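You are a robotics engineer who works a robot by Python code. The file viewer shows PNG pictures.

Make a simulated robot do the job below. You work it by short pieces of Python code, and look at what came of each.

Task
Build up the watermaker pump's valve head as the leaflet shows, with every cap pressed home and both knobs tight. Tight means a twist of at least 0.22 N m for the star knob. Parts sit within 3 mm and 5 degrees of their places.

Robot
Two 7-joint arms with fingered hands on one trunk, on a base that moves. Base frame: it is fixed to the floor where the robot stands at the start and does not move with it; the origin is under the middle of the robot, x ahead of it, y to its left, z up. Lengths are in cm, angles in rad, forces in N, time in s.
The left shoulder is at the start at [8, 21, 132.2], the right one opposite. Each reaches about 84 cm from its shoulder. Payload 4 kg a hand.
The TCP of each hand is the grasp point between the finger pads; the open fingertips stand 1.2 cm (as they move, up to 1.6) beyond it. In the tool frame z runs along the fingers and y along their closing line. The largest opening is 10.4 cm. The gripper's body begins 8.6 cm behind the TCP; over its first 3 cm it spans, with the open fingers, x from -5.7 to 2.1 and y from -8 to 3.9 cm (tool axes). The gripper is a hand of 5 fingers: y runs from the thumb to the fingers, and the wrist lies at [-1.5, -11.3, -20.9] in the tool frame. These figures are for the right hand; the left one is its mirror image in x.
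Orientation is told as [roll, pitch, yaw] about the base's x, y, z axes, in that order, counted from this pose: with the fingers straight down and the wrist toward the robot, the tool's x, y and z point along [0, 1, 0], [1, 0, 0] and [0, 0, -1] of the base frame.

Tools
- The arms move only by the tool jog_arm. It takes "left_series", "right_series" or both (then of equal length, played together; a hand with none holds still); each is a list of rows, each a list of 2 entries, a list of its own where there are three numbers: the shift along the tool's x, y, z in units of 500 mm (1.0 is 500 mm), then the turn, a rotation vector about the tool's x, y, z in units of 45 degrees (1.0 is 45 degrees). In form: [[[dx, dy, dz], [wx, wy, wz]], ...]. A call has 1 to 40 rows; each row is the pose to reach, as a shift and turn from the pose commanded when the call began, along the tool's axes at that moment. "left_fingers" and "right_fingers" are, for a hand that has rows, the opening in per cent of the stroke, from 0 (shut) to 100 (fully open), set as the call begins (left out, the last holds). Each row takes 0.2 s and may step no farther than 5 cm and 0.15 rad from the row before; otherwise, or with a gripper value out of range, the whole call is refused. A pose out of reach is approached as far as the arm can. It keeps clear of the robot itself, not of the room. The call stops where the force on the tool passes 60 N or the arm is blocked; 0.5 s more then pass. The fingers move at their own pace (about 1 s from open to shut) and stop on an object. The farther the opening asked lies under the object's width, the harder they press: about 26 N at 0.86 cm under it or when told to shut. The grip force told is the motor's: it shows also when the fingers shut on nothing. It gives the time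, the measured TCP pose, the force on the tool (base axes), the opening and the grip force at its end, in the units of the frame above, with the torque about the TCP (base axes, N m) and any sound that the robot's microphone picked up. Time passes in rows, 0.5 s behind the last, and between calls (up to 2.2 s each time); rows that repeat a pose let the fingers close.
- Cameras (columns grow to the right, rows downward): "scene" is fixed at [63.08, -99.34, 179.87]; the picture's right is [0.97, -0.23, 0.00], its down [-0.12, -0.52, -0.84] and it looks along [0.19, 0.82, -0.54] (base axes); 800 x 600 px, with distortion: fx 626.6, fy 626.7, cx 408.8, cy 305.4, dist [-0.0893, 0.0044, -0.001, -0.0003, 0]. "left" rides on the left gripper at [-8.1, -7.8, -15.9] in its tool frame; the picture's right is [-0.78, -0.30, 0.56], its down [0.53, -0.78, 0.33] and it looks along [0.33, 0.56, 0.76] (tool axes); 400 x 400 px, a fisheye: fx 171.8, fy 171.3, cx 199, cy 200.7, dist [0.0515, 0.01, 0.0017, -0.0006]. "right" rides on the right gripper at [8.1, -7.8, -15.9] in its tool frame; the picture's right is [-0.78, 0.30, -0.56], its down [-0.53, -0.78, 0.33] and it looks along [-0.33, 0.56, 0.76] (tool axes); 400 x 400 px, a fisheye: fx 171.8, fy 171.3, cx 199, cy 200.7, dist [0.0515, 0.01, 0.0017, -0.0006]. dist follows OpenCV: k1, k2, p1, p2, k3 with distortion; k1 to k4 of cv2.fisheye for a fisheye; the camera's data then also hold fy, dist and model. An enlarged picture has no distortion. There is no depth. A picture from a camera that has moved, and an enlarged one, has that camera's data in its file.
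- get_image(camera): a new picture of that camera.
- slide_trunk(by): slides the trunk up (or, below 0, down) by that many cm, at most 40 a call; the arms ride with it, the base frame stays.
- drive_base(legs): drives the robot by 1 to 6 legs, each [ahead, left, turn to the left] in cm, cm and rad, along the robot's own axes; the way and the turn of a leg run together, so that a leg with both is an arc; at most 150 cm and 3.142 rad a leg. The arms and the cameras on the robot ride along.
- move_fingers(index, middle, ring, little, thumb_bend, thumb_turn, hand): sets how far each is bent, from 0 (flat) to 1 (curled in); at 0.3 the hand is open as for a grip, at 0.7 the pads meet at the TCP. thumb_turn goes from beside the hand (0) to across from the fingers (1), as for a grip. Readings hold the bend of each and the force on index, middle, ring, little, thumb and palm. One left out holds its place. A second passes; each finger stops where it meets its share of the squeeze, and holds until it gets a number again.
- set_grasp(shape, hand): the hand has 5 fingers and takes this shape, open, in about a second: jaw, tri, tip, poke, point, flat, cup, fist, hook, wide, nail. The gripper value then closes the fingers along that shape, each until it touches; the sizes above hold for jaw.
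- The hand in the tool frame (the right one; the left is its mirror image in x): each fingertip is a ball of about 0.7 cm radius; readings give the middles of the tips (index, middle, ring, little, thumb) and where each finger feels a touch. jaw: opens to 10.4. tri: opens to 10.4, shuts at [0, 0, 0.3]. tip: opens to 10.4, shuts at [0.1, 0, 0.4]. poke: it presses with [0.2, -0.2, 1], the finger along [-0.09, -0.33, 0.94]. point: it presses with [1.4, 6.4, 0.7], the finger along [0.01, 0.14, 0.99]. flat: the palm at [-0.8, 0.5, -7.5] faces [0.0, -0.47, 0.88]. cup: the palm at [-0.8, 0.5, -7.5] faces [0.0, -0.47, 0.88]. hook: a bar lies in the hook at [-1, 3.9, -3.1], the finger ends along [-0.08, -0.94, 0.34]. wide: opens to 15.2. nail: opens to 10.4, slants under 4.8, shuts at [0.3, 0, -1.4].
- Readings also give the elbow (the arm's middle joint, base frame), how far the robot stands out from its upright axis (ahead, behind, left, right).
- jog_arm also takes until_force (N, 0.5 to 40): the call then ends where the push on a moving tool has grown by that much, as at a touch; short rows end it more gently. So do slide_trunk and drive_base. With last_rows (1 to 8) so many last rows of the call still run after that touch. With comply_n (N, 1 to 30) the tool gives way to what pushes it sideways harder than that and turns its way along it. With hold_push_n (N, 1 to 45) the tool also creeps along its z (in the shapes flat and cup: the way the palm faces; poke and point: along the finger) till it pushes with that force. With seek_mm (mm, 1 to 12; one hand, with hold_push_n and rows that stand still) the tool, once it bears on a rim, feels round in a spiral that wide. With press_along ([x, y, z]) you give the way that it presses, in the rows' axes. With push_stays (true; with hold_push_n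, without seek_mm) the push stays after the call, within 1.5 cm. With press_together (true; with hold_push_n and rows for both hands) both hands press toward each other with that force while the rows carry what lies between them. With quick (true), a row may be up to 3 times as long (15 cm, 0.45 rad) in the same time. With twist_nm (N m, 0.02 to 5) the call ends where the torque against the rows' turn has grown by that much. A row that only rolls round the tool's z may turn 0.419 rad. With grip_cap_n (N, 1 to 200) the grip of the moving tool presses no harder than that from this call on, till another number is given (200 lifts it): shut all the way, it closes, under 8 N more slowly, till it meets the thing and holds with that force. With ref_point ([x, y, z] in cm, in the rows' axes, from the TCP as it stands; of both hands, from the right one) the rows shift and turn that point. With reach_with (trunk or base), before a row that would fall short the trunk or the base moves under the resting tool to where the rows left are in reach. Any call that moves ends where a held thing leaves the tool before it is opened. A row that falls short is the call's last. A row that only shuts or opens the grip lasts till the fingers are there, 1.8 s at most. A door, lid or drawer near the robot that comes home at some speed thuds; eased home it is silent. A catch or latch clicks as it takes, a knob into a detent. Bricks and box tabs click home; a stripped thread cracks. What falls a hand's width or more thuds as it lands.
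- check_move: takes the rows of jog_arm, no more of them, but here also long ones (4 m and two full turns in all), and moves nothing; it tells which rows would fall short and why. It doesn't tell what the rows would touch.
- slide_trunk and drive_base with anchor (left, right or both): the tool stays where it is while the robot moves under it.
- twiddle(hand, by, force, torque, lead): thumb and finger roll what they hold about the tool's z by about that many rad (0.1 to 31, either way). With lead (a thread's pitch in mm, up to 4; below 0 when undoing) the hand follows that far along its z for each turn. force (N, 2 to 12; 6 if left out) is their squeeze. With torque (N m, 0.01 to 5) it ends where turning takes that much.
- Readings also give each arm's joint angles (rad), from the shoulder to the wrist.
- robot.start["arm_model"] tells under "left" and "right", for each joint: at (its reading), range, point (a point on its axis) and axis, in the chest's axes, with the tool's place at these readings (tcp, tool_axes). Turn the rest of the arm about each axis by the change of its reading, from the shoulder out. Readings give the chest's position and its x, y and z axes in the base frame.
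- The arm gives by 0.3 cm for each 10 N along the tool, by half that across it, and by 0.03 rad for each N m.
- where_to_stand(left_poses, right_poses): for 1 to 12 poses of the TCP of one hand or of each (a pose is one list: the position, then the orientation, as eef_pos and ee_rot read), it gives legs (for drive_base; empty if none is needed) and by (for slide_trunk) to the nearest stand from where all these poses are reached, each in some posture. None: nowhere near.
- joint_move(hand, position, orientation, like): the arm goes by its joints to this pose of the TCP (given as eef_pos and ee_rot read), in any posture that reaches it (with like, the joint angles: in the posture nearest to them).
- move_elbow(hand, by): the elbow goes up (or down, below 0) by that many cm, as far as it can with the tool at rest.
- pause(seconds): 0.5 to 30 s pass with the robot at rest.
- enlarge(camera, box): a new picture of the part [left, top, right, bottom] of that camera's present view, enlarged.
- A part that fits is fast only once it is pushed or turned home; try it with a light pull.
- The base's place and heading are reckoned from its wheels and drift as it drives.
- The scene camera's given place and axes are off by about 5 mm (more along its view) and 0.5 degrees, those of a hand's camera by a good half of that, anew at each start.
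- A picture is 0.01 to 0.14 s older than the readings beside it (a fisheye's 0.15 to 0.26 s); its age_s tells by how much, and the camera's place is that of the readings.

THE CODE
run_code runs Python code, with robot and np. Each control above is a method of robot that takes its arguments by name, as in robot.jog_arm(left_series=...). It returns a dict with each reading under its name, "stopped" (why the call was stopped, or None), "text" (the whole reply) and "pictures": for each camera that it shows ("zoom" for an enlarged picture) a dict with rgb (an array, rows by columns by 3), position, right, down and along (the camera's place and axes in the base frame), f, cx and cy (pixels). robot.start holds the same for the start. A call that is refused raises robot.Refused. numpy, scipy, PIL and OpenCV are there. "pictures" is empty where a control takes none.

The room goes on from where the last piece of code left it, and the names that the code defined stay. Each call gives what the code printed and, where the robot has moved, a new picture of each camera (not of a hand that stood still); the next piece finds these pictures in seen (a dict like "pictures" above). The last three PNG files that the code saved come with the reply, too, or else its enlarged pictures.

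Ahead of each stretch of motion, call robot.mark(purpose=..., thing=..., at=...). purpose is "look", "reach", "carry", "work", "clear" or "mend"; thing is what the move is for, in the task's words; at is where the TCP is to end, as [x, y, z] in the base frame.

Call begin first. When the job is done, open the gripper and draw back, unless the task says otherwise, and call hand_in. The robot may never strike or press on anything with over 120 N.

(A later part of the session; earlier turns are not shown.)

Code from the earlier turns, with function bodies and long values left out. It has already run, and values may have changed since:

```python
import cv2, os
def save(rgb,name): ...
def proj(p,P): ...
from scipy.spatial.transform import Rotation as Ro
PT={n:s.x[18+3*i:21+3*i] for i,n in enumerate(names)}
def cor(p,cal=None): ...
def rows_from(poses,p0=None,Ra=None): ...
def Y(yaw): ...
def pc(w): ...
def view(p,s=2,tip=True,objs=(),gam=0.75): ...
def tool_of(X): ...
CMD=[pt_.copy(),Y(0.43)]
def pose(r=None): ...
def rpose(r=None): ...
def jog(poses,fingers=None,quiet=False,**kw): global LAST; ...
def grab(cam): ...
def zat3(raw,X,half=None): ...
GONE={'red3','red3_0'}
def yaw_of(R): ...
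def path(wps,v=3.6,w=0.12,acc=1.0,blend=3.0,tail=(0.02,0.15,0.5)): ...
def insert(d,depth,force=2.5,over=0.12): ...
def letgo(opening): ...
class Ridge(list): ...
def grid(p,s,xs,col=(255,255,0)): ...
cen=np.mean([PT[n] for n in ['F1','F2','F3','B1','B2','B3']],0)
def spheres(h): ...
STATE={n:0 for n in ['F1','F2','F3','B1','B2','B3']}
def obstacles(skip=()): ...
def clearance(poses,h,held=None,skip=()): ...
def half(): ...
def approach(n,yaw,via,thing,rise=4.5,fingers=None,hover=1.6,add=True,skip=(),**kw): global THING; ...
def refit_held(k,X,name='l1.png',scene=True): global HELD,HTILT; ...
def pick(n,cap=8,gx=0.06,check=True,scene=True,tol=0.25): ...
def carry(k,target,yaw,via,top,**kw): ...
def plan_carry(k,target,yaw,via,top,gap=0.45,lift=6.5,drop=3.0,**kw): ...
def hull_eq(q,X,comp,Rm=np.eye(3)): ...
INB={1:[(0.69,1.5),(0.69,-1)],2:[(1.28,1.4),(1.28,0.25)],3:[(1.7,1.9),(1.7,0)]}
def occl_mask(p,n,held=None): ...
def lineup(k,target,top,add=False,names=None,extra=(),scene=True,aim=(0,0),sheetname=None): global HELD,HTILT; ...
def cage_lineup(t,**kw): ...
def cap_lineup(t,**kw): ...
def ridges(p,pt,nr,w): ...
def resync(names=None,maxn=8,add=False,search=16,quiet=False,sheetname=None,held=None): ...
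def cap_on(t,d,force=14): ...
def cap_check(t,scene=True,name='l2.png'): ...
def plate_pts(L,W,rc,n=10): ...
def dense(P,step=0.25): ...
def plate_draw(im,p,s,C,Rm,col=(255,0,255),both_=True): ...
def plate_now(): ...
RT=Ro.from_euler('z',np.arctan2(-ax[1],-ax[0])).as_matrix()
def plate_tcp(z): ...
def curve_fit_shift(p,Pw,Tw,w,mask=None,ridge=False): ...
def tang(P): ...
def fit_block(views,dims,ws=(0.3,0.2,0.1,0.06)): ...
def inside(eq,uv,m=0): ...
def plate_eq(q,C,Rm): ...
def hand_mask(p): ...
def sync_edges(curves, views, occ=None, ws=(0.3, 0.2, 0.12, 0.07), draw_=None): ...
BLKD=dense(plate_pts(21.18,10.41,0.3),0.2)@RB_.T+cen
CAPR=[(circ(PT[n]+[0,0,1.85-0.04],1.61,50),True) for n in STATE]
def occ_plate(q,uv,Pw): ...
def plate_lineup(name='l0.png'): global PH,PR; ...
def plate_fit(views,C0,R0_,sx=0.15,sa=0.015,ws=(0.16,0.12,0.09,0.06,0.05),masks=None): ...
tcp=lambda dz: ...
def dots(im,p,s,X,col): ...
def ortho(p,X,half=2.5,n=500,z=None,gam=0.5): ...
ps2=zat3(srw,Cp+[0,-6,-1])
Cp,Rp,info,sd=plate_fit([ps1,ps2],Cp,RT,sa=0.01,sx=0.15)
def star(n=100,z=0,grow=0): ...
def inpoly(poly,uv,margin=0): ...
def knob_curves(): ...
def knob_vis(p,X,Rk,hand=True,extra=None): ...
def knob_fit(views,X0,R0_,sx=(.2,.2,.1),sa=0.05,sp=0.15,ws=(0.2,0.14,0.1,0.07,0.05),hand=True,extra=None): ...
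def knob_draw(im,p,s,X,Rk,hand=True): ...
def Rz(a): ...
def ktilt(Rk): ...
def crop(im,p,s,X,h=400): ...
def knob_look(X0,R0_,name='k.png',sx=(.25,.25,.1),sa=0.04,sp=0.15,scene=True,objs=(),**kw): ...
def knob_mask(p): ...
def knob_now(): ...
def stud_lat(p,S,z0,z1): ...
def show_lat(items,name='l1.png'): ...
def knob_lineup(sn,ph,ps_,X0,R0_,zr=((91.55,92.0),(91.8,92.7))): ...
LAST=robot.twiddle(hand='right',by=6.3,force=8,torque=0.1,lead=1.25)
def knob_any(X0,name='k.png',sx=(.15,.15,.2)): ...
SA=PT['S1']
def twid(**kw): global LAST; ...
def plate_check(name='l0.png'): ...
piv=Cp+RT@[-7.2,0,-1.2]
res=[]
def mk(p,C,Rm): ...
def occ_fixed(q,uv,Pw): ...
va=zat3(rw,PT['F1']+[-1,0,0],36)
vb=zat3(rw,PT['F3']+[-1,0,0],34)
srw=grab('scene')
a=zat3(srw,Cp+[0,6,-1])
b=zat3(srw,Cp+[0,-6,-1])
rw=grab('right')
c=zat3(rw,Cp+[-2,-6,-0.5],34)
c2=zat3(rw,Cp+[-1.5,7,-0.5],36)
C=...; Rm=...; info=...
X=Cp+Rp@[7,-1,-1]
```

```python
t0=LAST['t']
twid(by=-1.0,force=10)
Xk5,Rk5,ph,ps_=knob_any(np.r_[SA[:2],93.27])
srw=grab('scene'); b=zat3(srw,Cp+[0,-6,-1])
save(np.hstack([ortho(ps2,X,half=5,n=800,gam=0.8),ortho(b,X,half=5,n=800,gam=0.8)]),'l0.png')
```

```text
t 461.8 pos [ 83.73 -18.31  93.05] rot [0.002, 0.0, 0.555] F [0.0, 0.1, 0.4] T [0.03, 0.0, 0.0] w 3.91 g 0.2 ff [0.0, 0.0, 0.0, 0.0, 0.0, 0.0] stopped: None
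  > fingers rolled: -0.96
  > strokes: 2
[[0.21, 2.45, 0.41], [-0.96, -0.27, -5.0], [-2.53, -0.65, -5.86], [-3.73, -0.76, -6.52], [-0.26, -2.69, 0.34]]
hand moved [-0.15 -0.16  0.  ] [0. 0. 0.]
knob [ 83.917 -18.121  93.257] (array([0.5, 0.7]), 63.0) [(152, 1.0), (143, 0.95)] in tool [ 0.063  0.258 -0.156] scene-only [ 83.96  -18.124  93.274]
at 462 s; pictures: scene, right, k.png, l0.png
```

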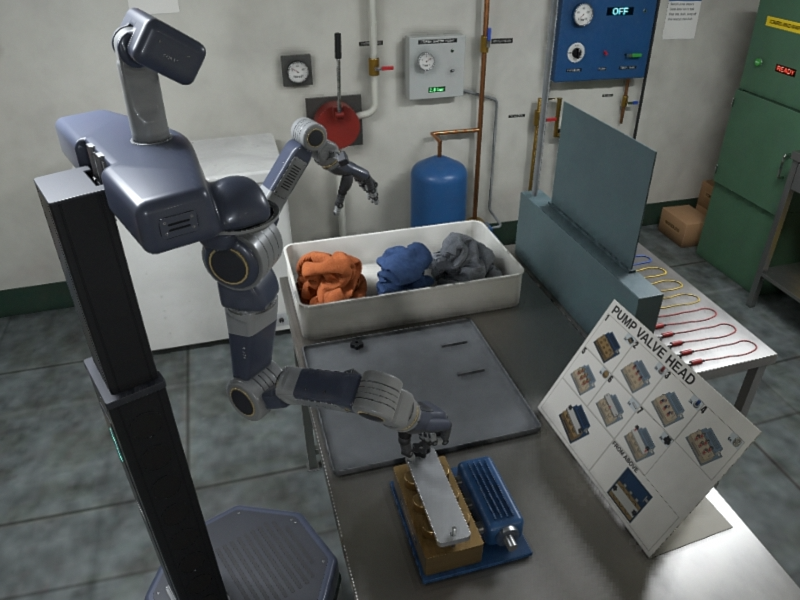

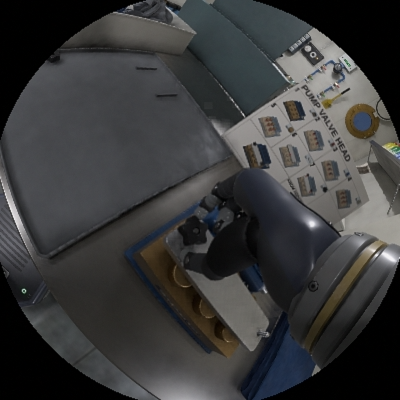

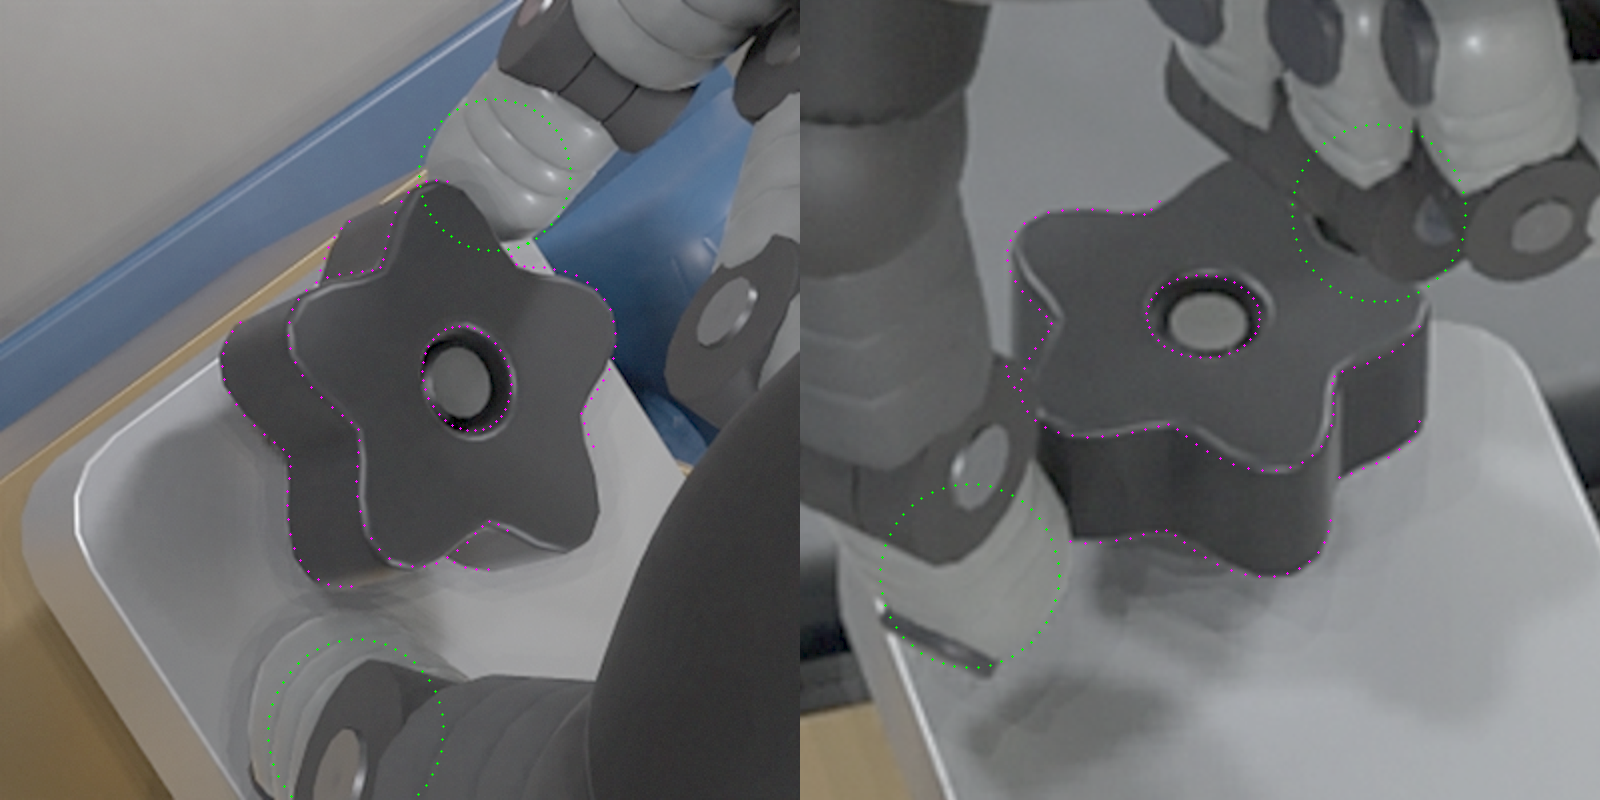

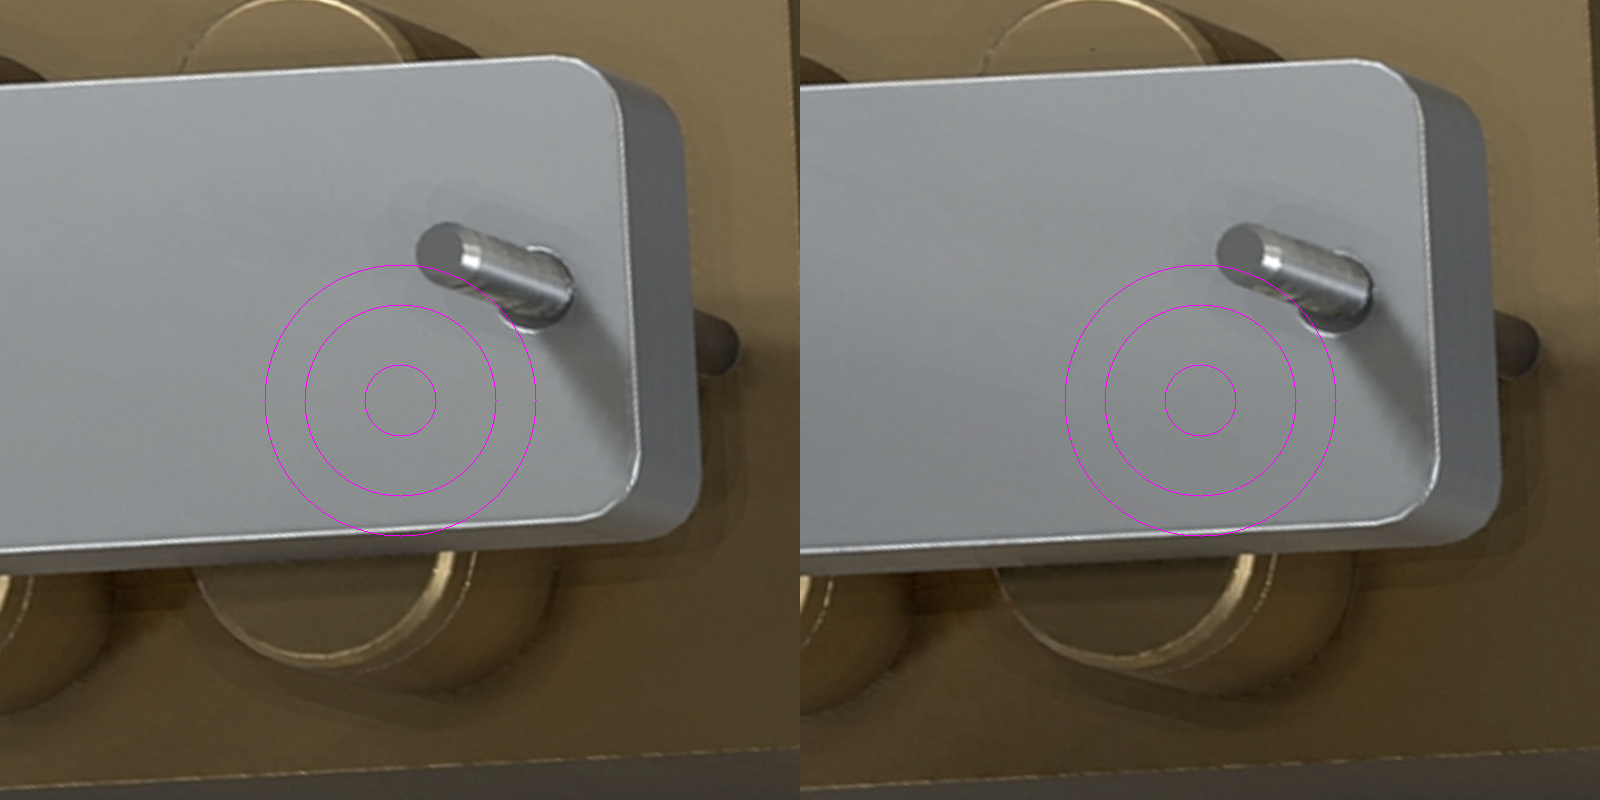

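```python
k2s=zat3(grab('scene'),PT['knob2'])
Xs,Rs_,info,sd=knob_fit([k2s],PT['knob2'],Rz(np.radians(-100)),sx=(.2,.2,.02),sa=0.02,hand=False); print(Xs,ktilt(Rs_),info)
a0=ktilt(Rs_)[1]
p0,R=pose()
for yk in (a0+108,a0+144):
    G=Xs+[0,0,-0.2]; yk=np.radians(yk)
    pp=path([(p0+[0,0,4.5],R),(np.array([81,10,97.5]),Y((yk*2+0.55)/3)),(G+[0,-1,8.5],Y(yk)),(G+[0,0,2.2],Y(yk))],blend=4)
    ck=robot.check_move(right_series=rows_from(pp+[(G,Y(yk))])); print(yk,len(pp),ck['text'].split('right fingertips')[0].strip())
save(np.hstack([view(k2s,1,tip=False,gam=0.6),cv2.resize(ortho(k2s,Xs,half=10,z=82.5,n=600,gam=0.6),(600,600))[:view(k2s,1,tip=False).shape[0]]]),'k.png')
```

```text
[79.001 29.197 84.383] (array([ 0.1, -0.2]), -100.7) [(180, 0.94)]
0.127409035395586 23 every row is in reach
0.7557275661135446 23 every row is in reach
Traceback (most recent call last):
  File "code97", line 9, in <module>
    save(np.hstack([view(k2s,1,tip=False,gam=0.6),cv2.resize(ortho(k2s,Xs,half=10,z=82.5,n=600,gam=0.6),(600,600))[:view(k2s,1,tip=False).shape[0]]]),'k.png')
         ~~~~~~~~~^^^^^^^^^^^^^^^^^^^^^^^^^^^^^^^^^^^^^^^^^^^^^^^^^^^^^^^^^^^^^^^^^^^^^^^^^^^^^^^^^^^^^^^^^^^^^^^^^^^^^^^^^^^^^^^^^^^^^^^^^^^^^^^^^^^
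ValueError: all the input array dimensions except for the concatenation axis must match exactly, but along dimension 0, the array at index 0 has size 602 and the array at index 1 has size 600
at 462 s; pictures: scene, 1198_zoom.png
```

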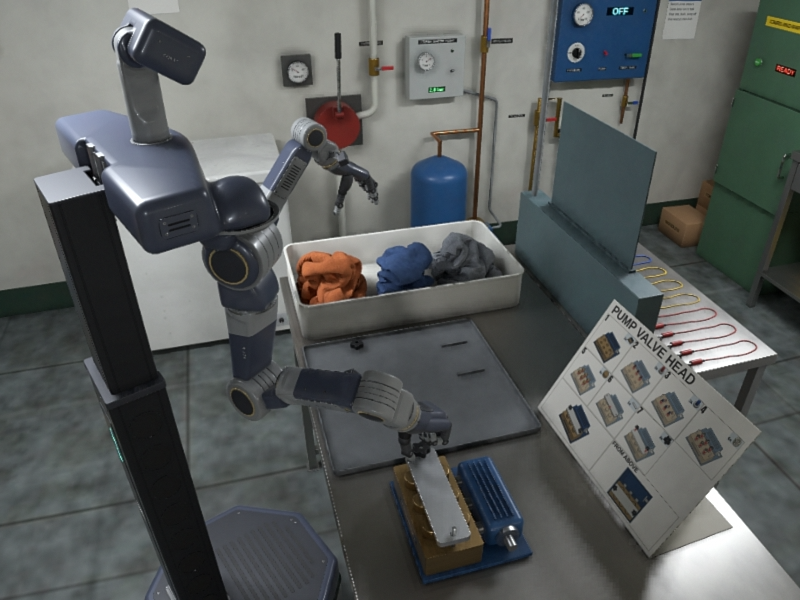

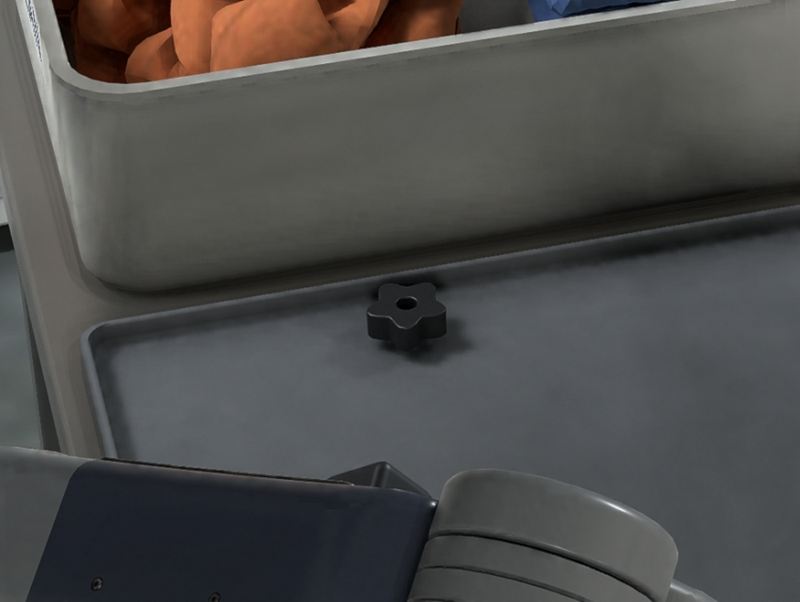

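```python
PT['knob2']=Xs.copy(); YK=np.radians(a0+108); G=Xs+[0,0,-0.2]
p0,R=pose()
pp=path([(p0+[0,0,4.5],R),(np.array([81,10,97.0]),Y(0.3)),(G+[0,-0.5,7.5],Y(YK)),(G+[0,0,2.2],Y(YK))],blend=4)
robot.mark(purpose='reach',thing='star knob',at=[float(v) for v in G])
r=jog(pp,fingers=pc(4.9)); print(r['right_joint angles'],r['right_elbow'],r['chest position']); assert not r['stopped']
k1=zat3(grab('right'),Xs-[0,0,.7],28)
Xk,Rk,info,sd=knob_fit([k1],Xs,Rs_,sx=(.25,.25,.02),sa=0.015); print(Xk,Xk-Xs,ktilt(Rk),info)
save(knob_draw(view(k1,2,gam=0.5),k1,2,Xk,Rk),'k.png')
```

```text
t 466.4 pos [79.22 29.17 86.37] rot [-0.001, -0.003, 0.122] F [0.8, 0.5, -0.4] T [0.0, -0.01, 0.02] w 4.82 g 0.1 ff [0.1, 0.1, 0.0, 0.1, 0.1, 0.1] stopped: None
  > right joints allow a turn about the tool's z of: [1.92, -4.014]
   read-cmd [ 0.219 -0.027 -0.013]
[-0.131, 0.354, -0.932, 1.41, -0.354, -1.484, 1.365] [65.18, -3.58, 103.77] [41.18, 8.89, 132.19]
[78.843 29.106 84.38 ] [-0.158 -0.091 -0.004] (array([ 0.5, -0.6]), -100.6) [(172, 1.0)]
at 466 s; pictures: scene, right, k.png
```

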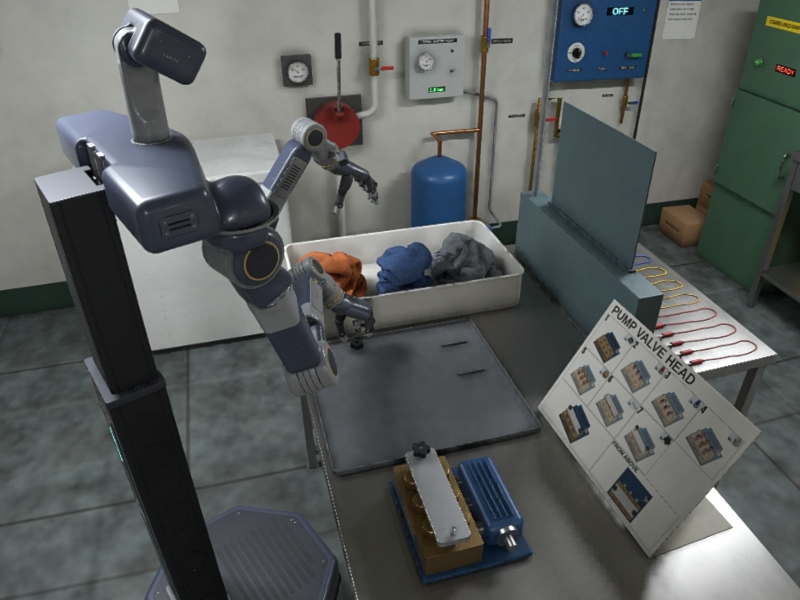

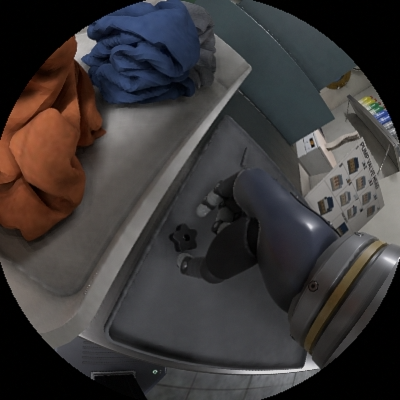

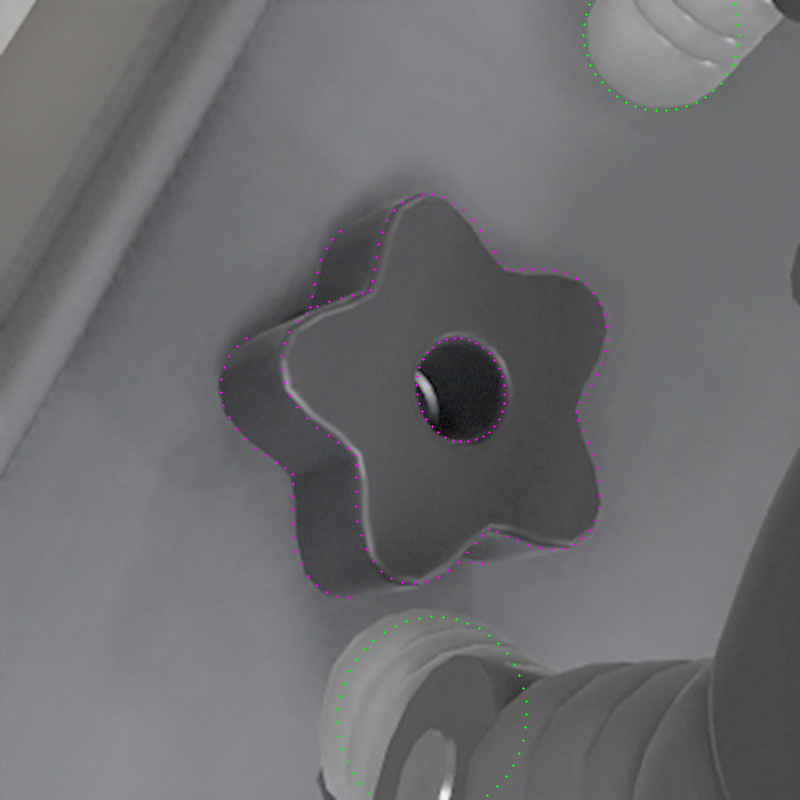

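```python
CMD[0]=CMD[0]+np.r_[(Xs-Xk)[:2],0]
R=Y(YK); G=Xs-R@[0.0,-0.04,-0.2]
jog(path([(G,R)],v=1.0,acc=0.7,tail=(0.25,)),quiet=True); print(LAST['right_width'],LAST['right_finger forces'],LAST['right_wrist_force'],LAST['stopped'])
r=jog([pose()],fingers=0,grip_cap_n=10); print(r['right_fingertips'])
GONE.add('knob2')
Xk2,Rk2,ph,ps_=knob_look(Xs,Rs_,sx=(.25,.25,.03),sa=0.03)
```

```text
4.82 [0.0, 0.0, 0.1, 0.0, 0.0, 0.1] [-0.1, 0.6, -0.4] None
t 469.2 pos [79.12 29.33 84.02] rot [-0.001, -0.003, 0.123] F [-0.1, -0.4, -0.1] T [-0.01, -0.01, 0.0] w 2.92 g 8.9 ff [7.5, 0.0, 0.0, 0.1, 7.5, 0.0] stopped: None
  > right joints allow a turn about the tool's z of: [1.92, -3.491]
   read-cmd [ 0.079  0.128 -0.163]
[[0.07, 1.82, 0.35], [-0.75, -0.38, -5.34], [-2.38, -0.71, -5.99], [-3.56, -0.8, -6.65], [0.02, -2.34, 0.13]]
knob [79.052 29.24  84.418] (array([ 1. , -0.8]), -98.8) [(131, 1.0), (126, 0.84)] sd [0.01  0.01  0.011 0.011 0.011 0.011] in tool [ 0.036  0.016 -0.235]
at 469 s; pictures: scene, right, k.png
```

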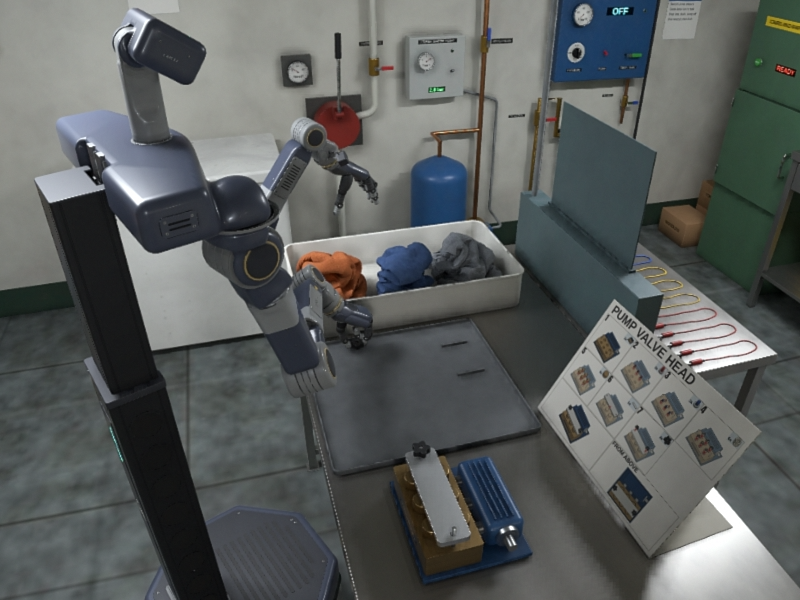

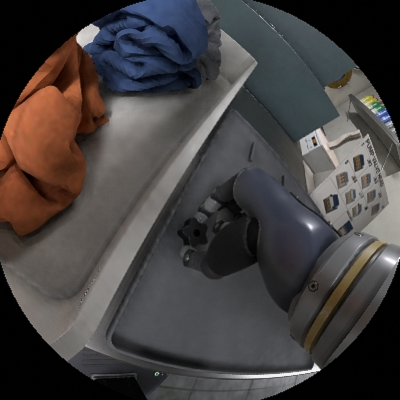

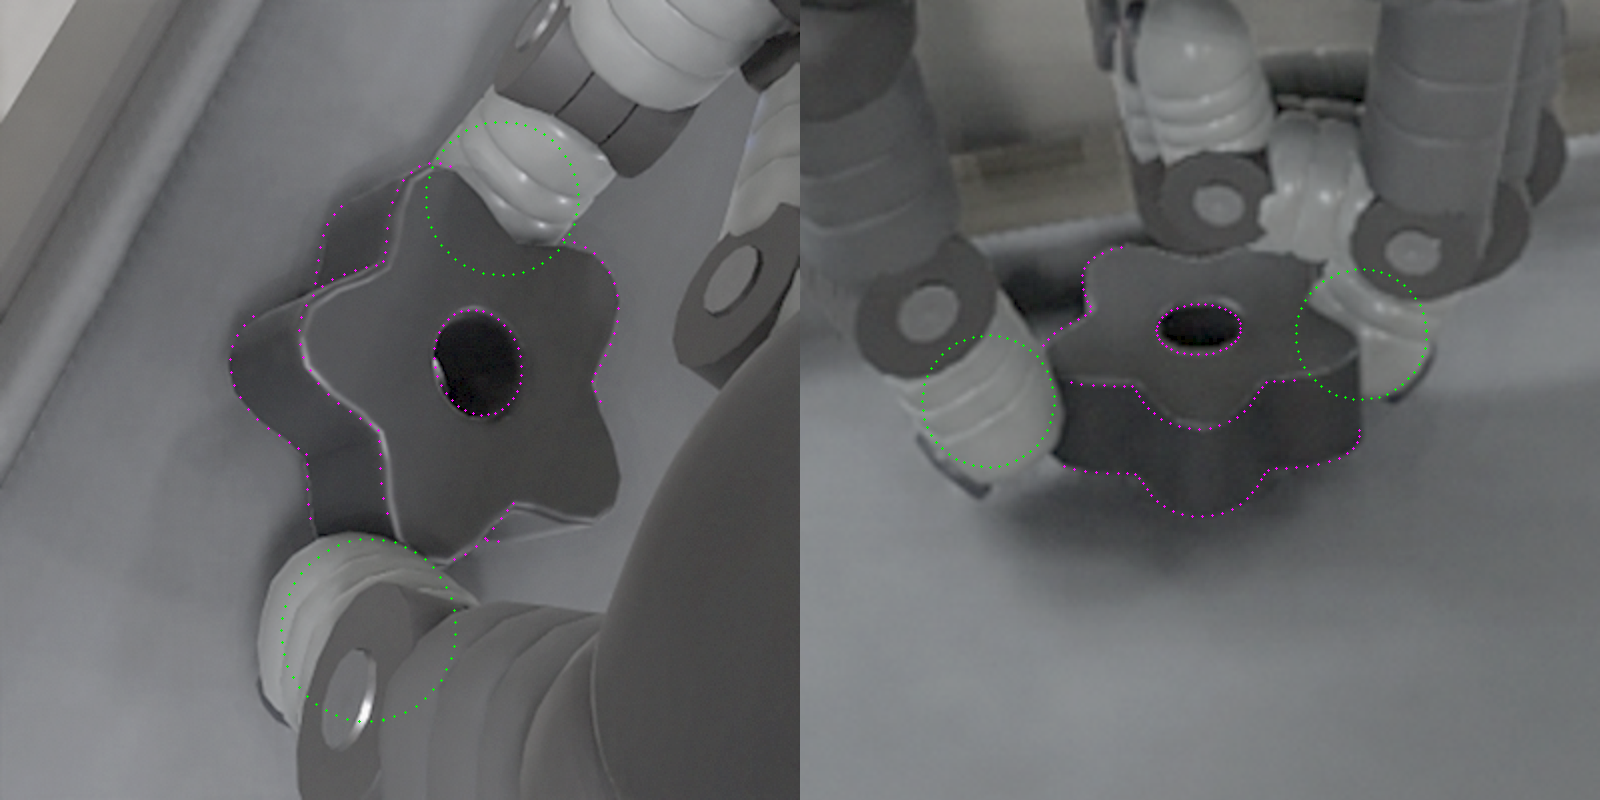

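```python
KH=tool_of(Xk2); KR=pose()[1].T@Rk2
YS=0.4; R=Y(YS); H=PT['S2']+[0,0,1.91+0.5]-R@KH
p0,Ra=pose()
pp=path([(p0+[0,0,5],Ra),(np.array([82,0,97.5]),Y(0.27)),(H+[0,0,3],R),(H,R)],blend=4)
print(len(pp),np.array([q[0] for q in pp]).round(1).tolist())
ck=robot.check_move(right_series=rows_from(pp)); print(ck['text'].split('right fingertips')[0].strip())
assert 'every row is in reach' in ck['text']
robot.mark(purpose='carry',thing='star knob',at=[float(v) for v in H-[0,0,1.8]])
r=jog(pp); print(r['right_joint angles'],r['right_elbow'],r['chest position'])
CMD[0]=0.3*CMD[0]+0.7*(rpose()[0]+[0,0,0.07]); CMD[1]=rpose()[1]
Xk3,Rk3,ph,ps_=knob_look(*knob_now(),objs=[(PT['S2'],'stud')])
d=knob_lineup('S2',ph,ps_,Xk3,Rk3)
```

```text
27 [[79.0, 29.2, 84.9], [79.0, 29.1, 86.6], [79.2, 27.9, 88.9], [79.5, 24.7, 90.5], [79.8, 21.3, 91.4], [80.2, 17.9, 92.4], [80.5, 14.4, 93.4], [80.9, 11.0, 94.4], [81.2, 7.5, 95.4], [81.6, 4.1, 96.3], [81.9, 0.6, 97.1], [82.2, -2.9, 97.5], [82.5, -6.5, 97.6], [82.8, -10.1, 97.7], [83.1, -13.7, 97.8], [83.4, -17.3, 97.9], [83.6, -20.8, 98.0], [83.9, -24.4, 98.0], [84.2, -28.0, 98.1], [84.5, -31.6, 98.2], [84.7, -34.8, 98.1], [84.9, -36.7, 97.2], [84.9, -36.9, 96.0], [84.9, -36.9, 95.5], [84.9, -36.9, 95.4], [84.9, -36.9, 95.3], [84.9, -36.9, 95.3]]
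every row is in reach
t 475.4 pos [ 84.75 -36.96  95.18] rot [0.003, 0.0, 0.399] F [0.6, -0.8, -0.2] T [0.0, 0.03, -0.02] w 2.85 g 10.3 ff [9.5, 0.1, 0.0, 0.1, 8.8, 0.0] stopped: None
  > right joints allow a turn about the tool's z of: [4.538, -2.269]
   read-cmd [-0.172 -0.021 -0.142]
[1.197, 0.524, 0.499, 1.415, 0.426, -1.88, -1.473] [67.46, -15.61, 105.65] [41.14, 8.65, 132.28]
knob [ 84.811 -36.977  95.478] (array([ 0.9, -1.1]), -83.8) [(129, 1.0), (118, 0.95)] sd [0.011 0.009 0.015 0.013 0.013 0.01 ] in tool [-0.025 -0.    -0.207]
right knob [ 84.814 -36.98   95.475] (array([ 1. , -1.3]), -84.2) [(128, 1.0)] n [0.391 0.921] stud edges -0.27 0.25 knob bottom lateral -0.087 top -0.116
scene knob [ 84.807 -36.975  95.478] (array([ 1. , -0.8]), -83.2) [(118, 0.96)] n [-0.942  0.334] stud edges -0.375 0.395 knob bottom lateral 0.123 top 0.084
to go [0.13  0.029]
at 475 s; pictures: scene, right, k.png, l1.png
```

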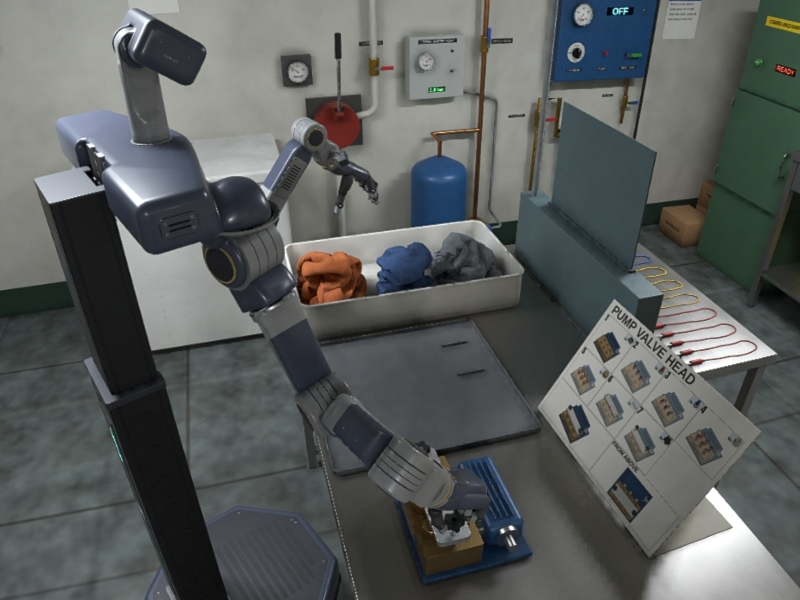

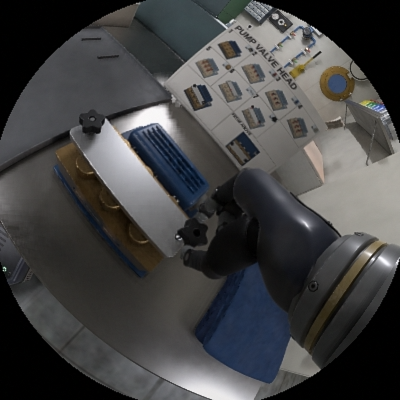

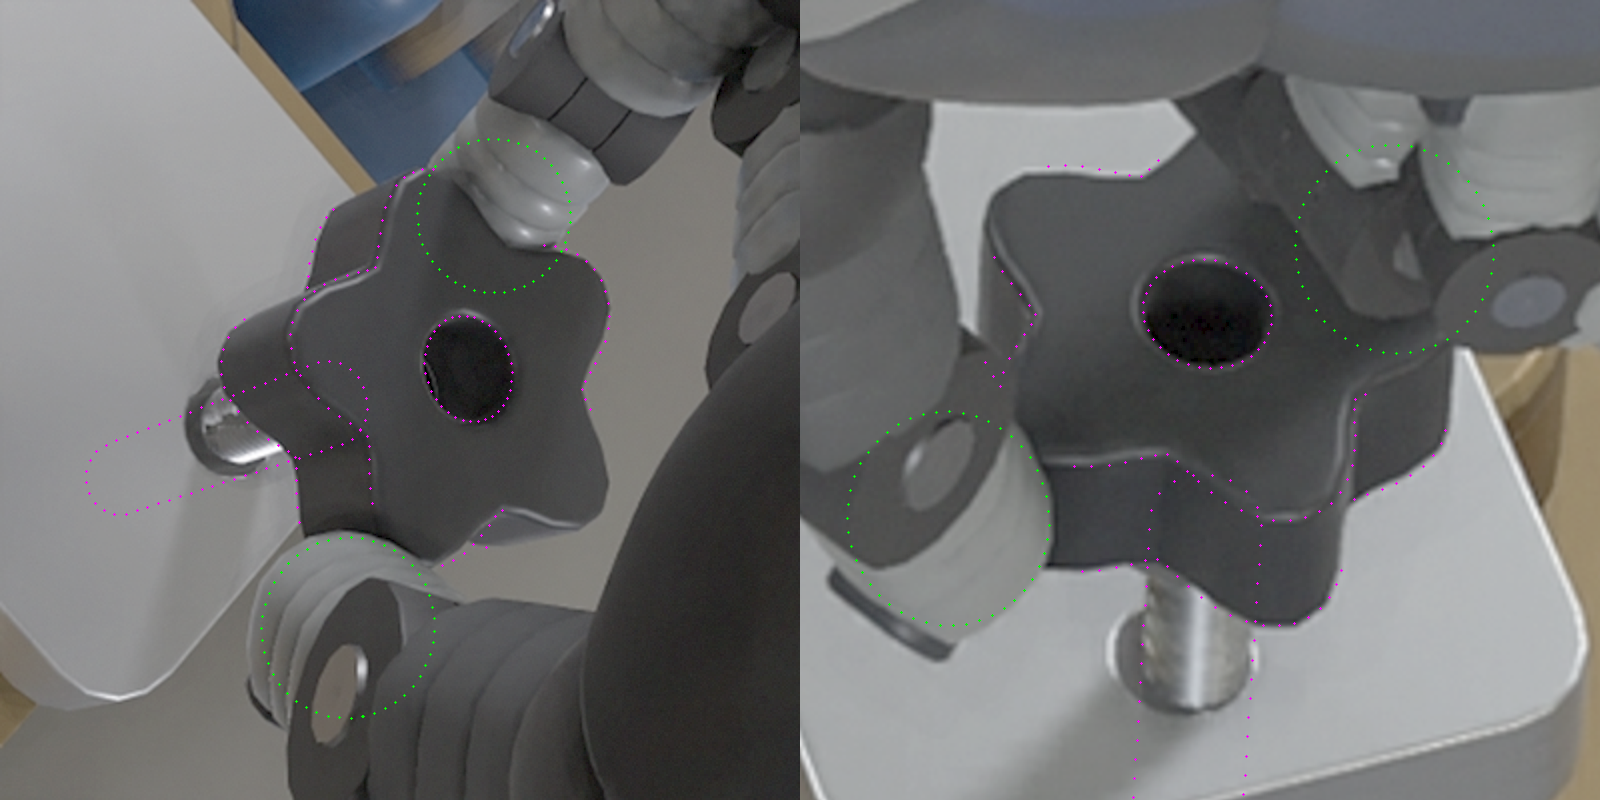

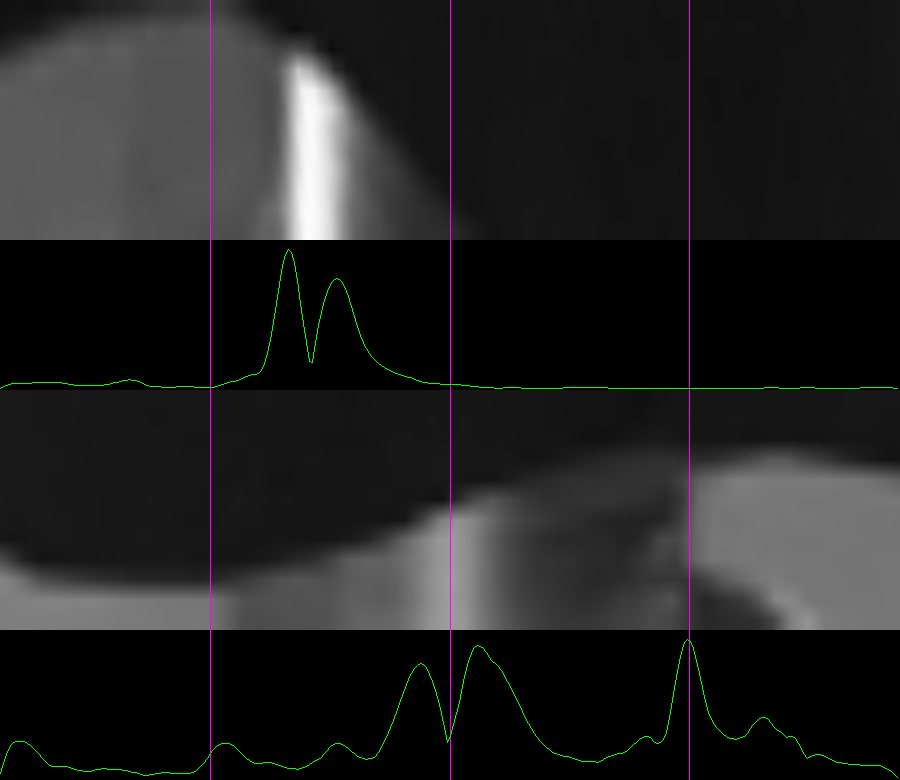

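```python
KH=tool_of(Xk3); KR=pose()[1].T@Rk3
p0,R=pose(); dR=Ro.from_rotvec(0.8*np.cross(Rk3[:,2],[0,0,1])).as_matrix(); R1=dR@R
p1=np.r_[84.915,-36.90,Xk3[2]]-R1@KH; z0=rpose()[0][2]
pp=[(p1-[0,0,z],R1) for z in (0.0,0.1,0.28,0.48,0.7,0.95,1.2,1.42,1.6,1.76,1.9,2.04)]
r=jog(pp,until_force=2.5)
print('went',z0-rpose()[0][2])
if r['stopped']: CMD[0]=np.r_[p1[:2],p0[2]-(z0-rpose()[0][2])]; CMD[1]=R1
Xk4,Rk4,ph,ps_=knob_look(*knob_now(),objs=[(PT['S2'],'stud')])
SA=PT['S2']; print('scene-only',knob_fit([ps_],np.r_[SA[:2],Xk4[2]],Rk4,sx=(.1,.005,.2),sa=0.01,ws=(0.1,0.07,0.05))[0])
```

```text
t 478.5 pos [ 84.94 -37.02  93.43] rot [-0.017, -0.007, 0.399] F [-0.6, 0.6, 0.5] T [0.0, -0.01, 0.02] w 2.75 g 10.0 ff [9.1, 0.0, 0.1, 0.1, 9.0, 0.0] stopped: stopped in row 12 (right hand): the force on the tool changed by as much as was asked; the commanded pose now lies on the row's line, as far along as the tool got
  > right joints allow a turn about the tool's z of: [4.538, -2.269]
  > stopped in row 12 (right hand): the force on the tool changed by as much as was asked; the commanded pose now lies on the row's line, as far along as the tool got
   read-cmd [0. 0. 0.]
went 1.75
knob [ 84.937 -36.834  93.741] (array([ 0.9, -0.3]), -84.0) [(133, 1.0), (112, 0.96)] sd [0.012 0.009 0.015 0.013 0.013 0.01 ] in tool [ 0.027  0.046 -0.22 ]
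scene-only [ 84.925 -36.899  93.837]
at 478 s; pictures: scene, right, k.png
```

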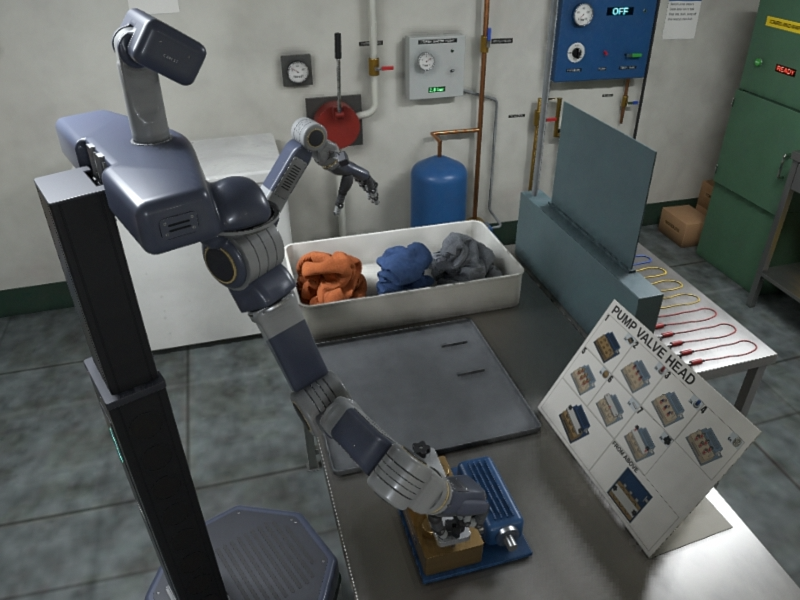

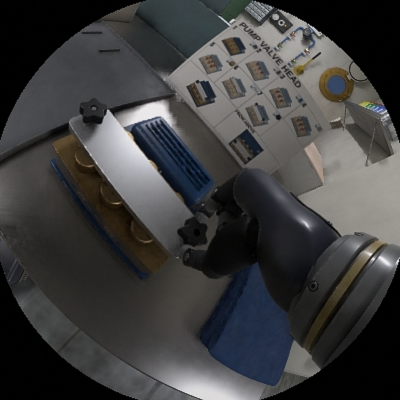

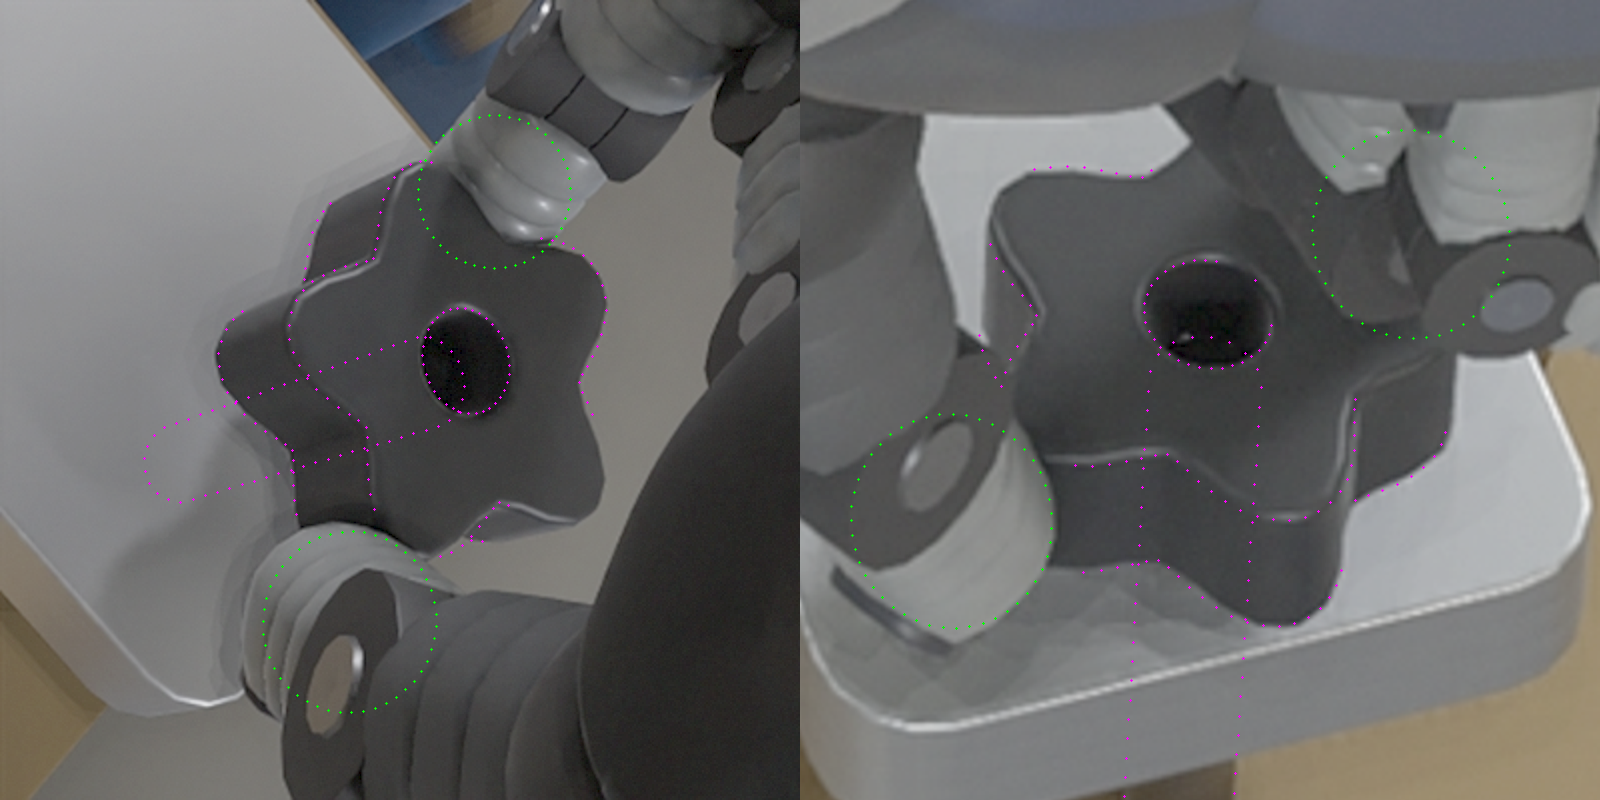

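```python
robot.mark(purpose='work',thing='star knob',at=[float(v) for v in pose()[0]-[0,0,0.55]])
twid(by=20,force=8,torque=0.1,lead=1.5)
Xk5,Rk5,ph,ps_=knob_any(np.r_[SA[:2],93.36])
def plate_end(name='l0.png'):
    srw=grab('scene'); b=zat3(srw,Cp+[0,-6,-1]); rw=grab('right'); c=zat3(rw,Cp+[-1,6,0],36)
    save(np.hstack([ortho(b,Cp+Rp@[7,-1,-1],half=5,n=800,gam=0.8),view(c,2,tip=False)]),name)
plate_end()
```

```text
t 532.0 pos [ 84.77 -36.97  93.05] rot [-0.017, -0.007, 0.397] F [0.5, 0.1, 0.4] T [0.0, -0.01, -0.01] w 3.2 g 0.0 ff [0.0, 0.1, 0.0, 0.0, 0.0, 0.0] stopped: None
  > fingers rolled: 20.054
  > strokes: 27
[[0.89, 2.23, 0.45], [-0.8, -0.38, -5.2], [-2.5, -0.57, -5.88], [-3.69, -0.68, -6.52], [-0.78, -2.42, 0.29]]
hand moved [-0.17  0.05 -0.38] [-0.    -0.    -0.002]
knob [ 84.748 -36.974  93.465] (array([2. , 0.5]), 61.6) [(137, 1.0), (118, 0.75)] in tool [-0.001 -0.02  -0.365] scene-only [ 84.93  -36.899  93.402]
at 532 s; pictures: scene, right, k.png, l0.png
```

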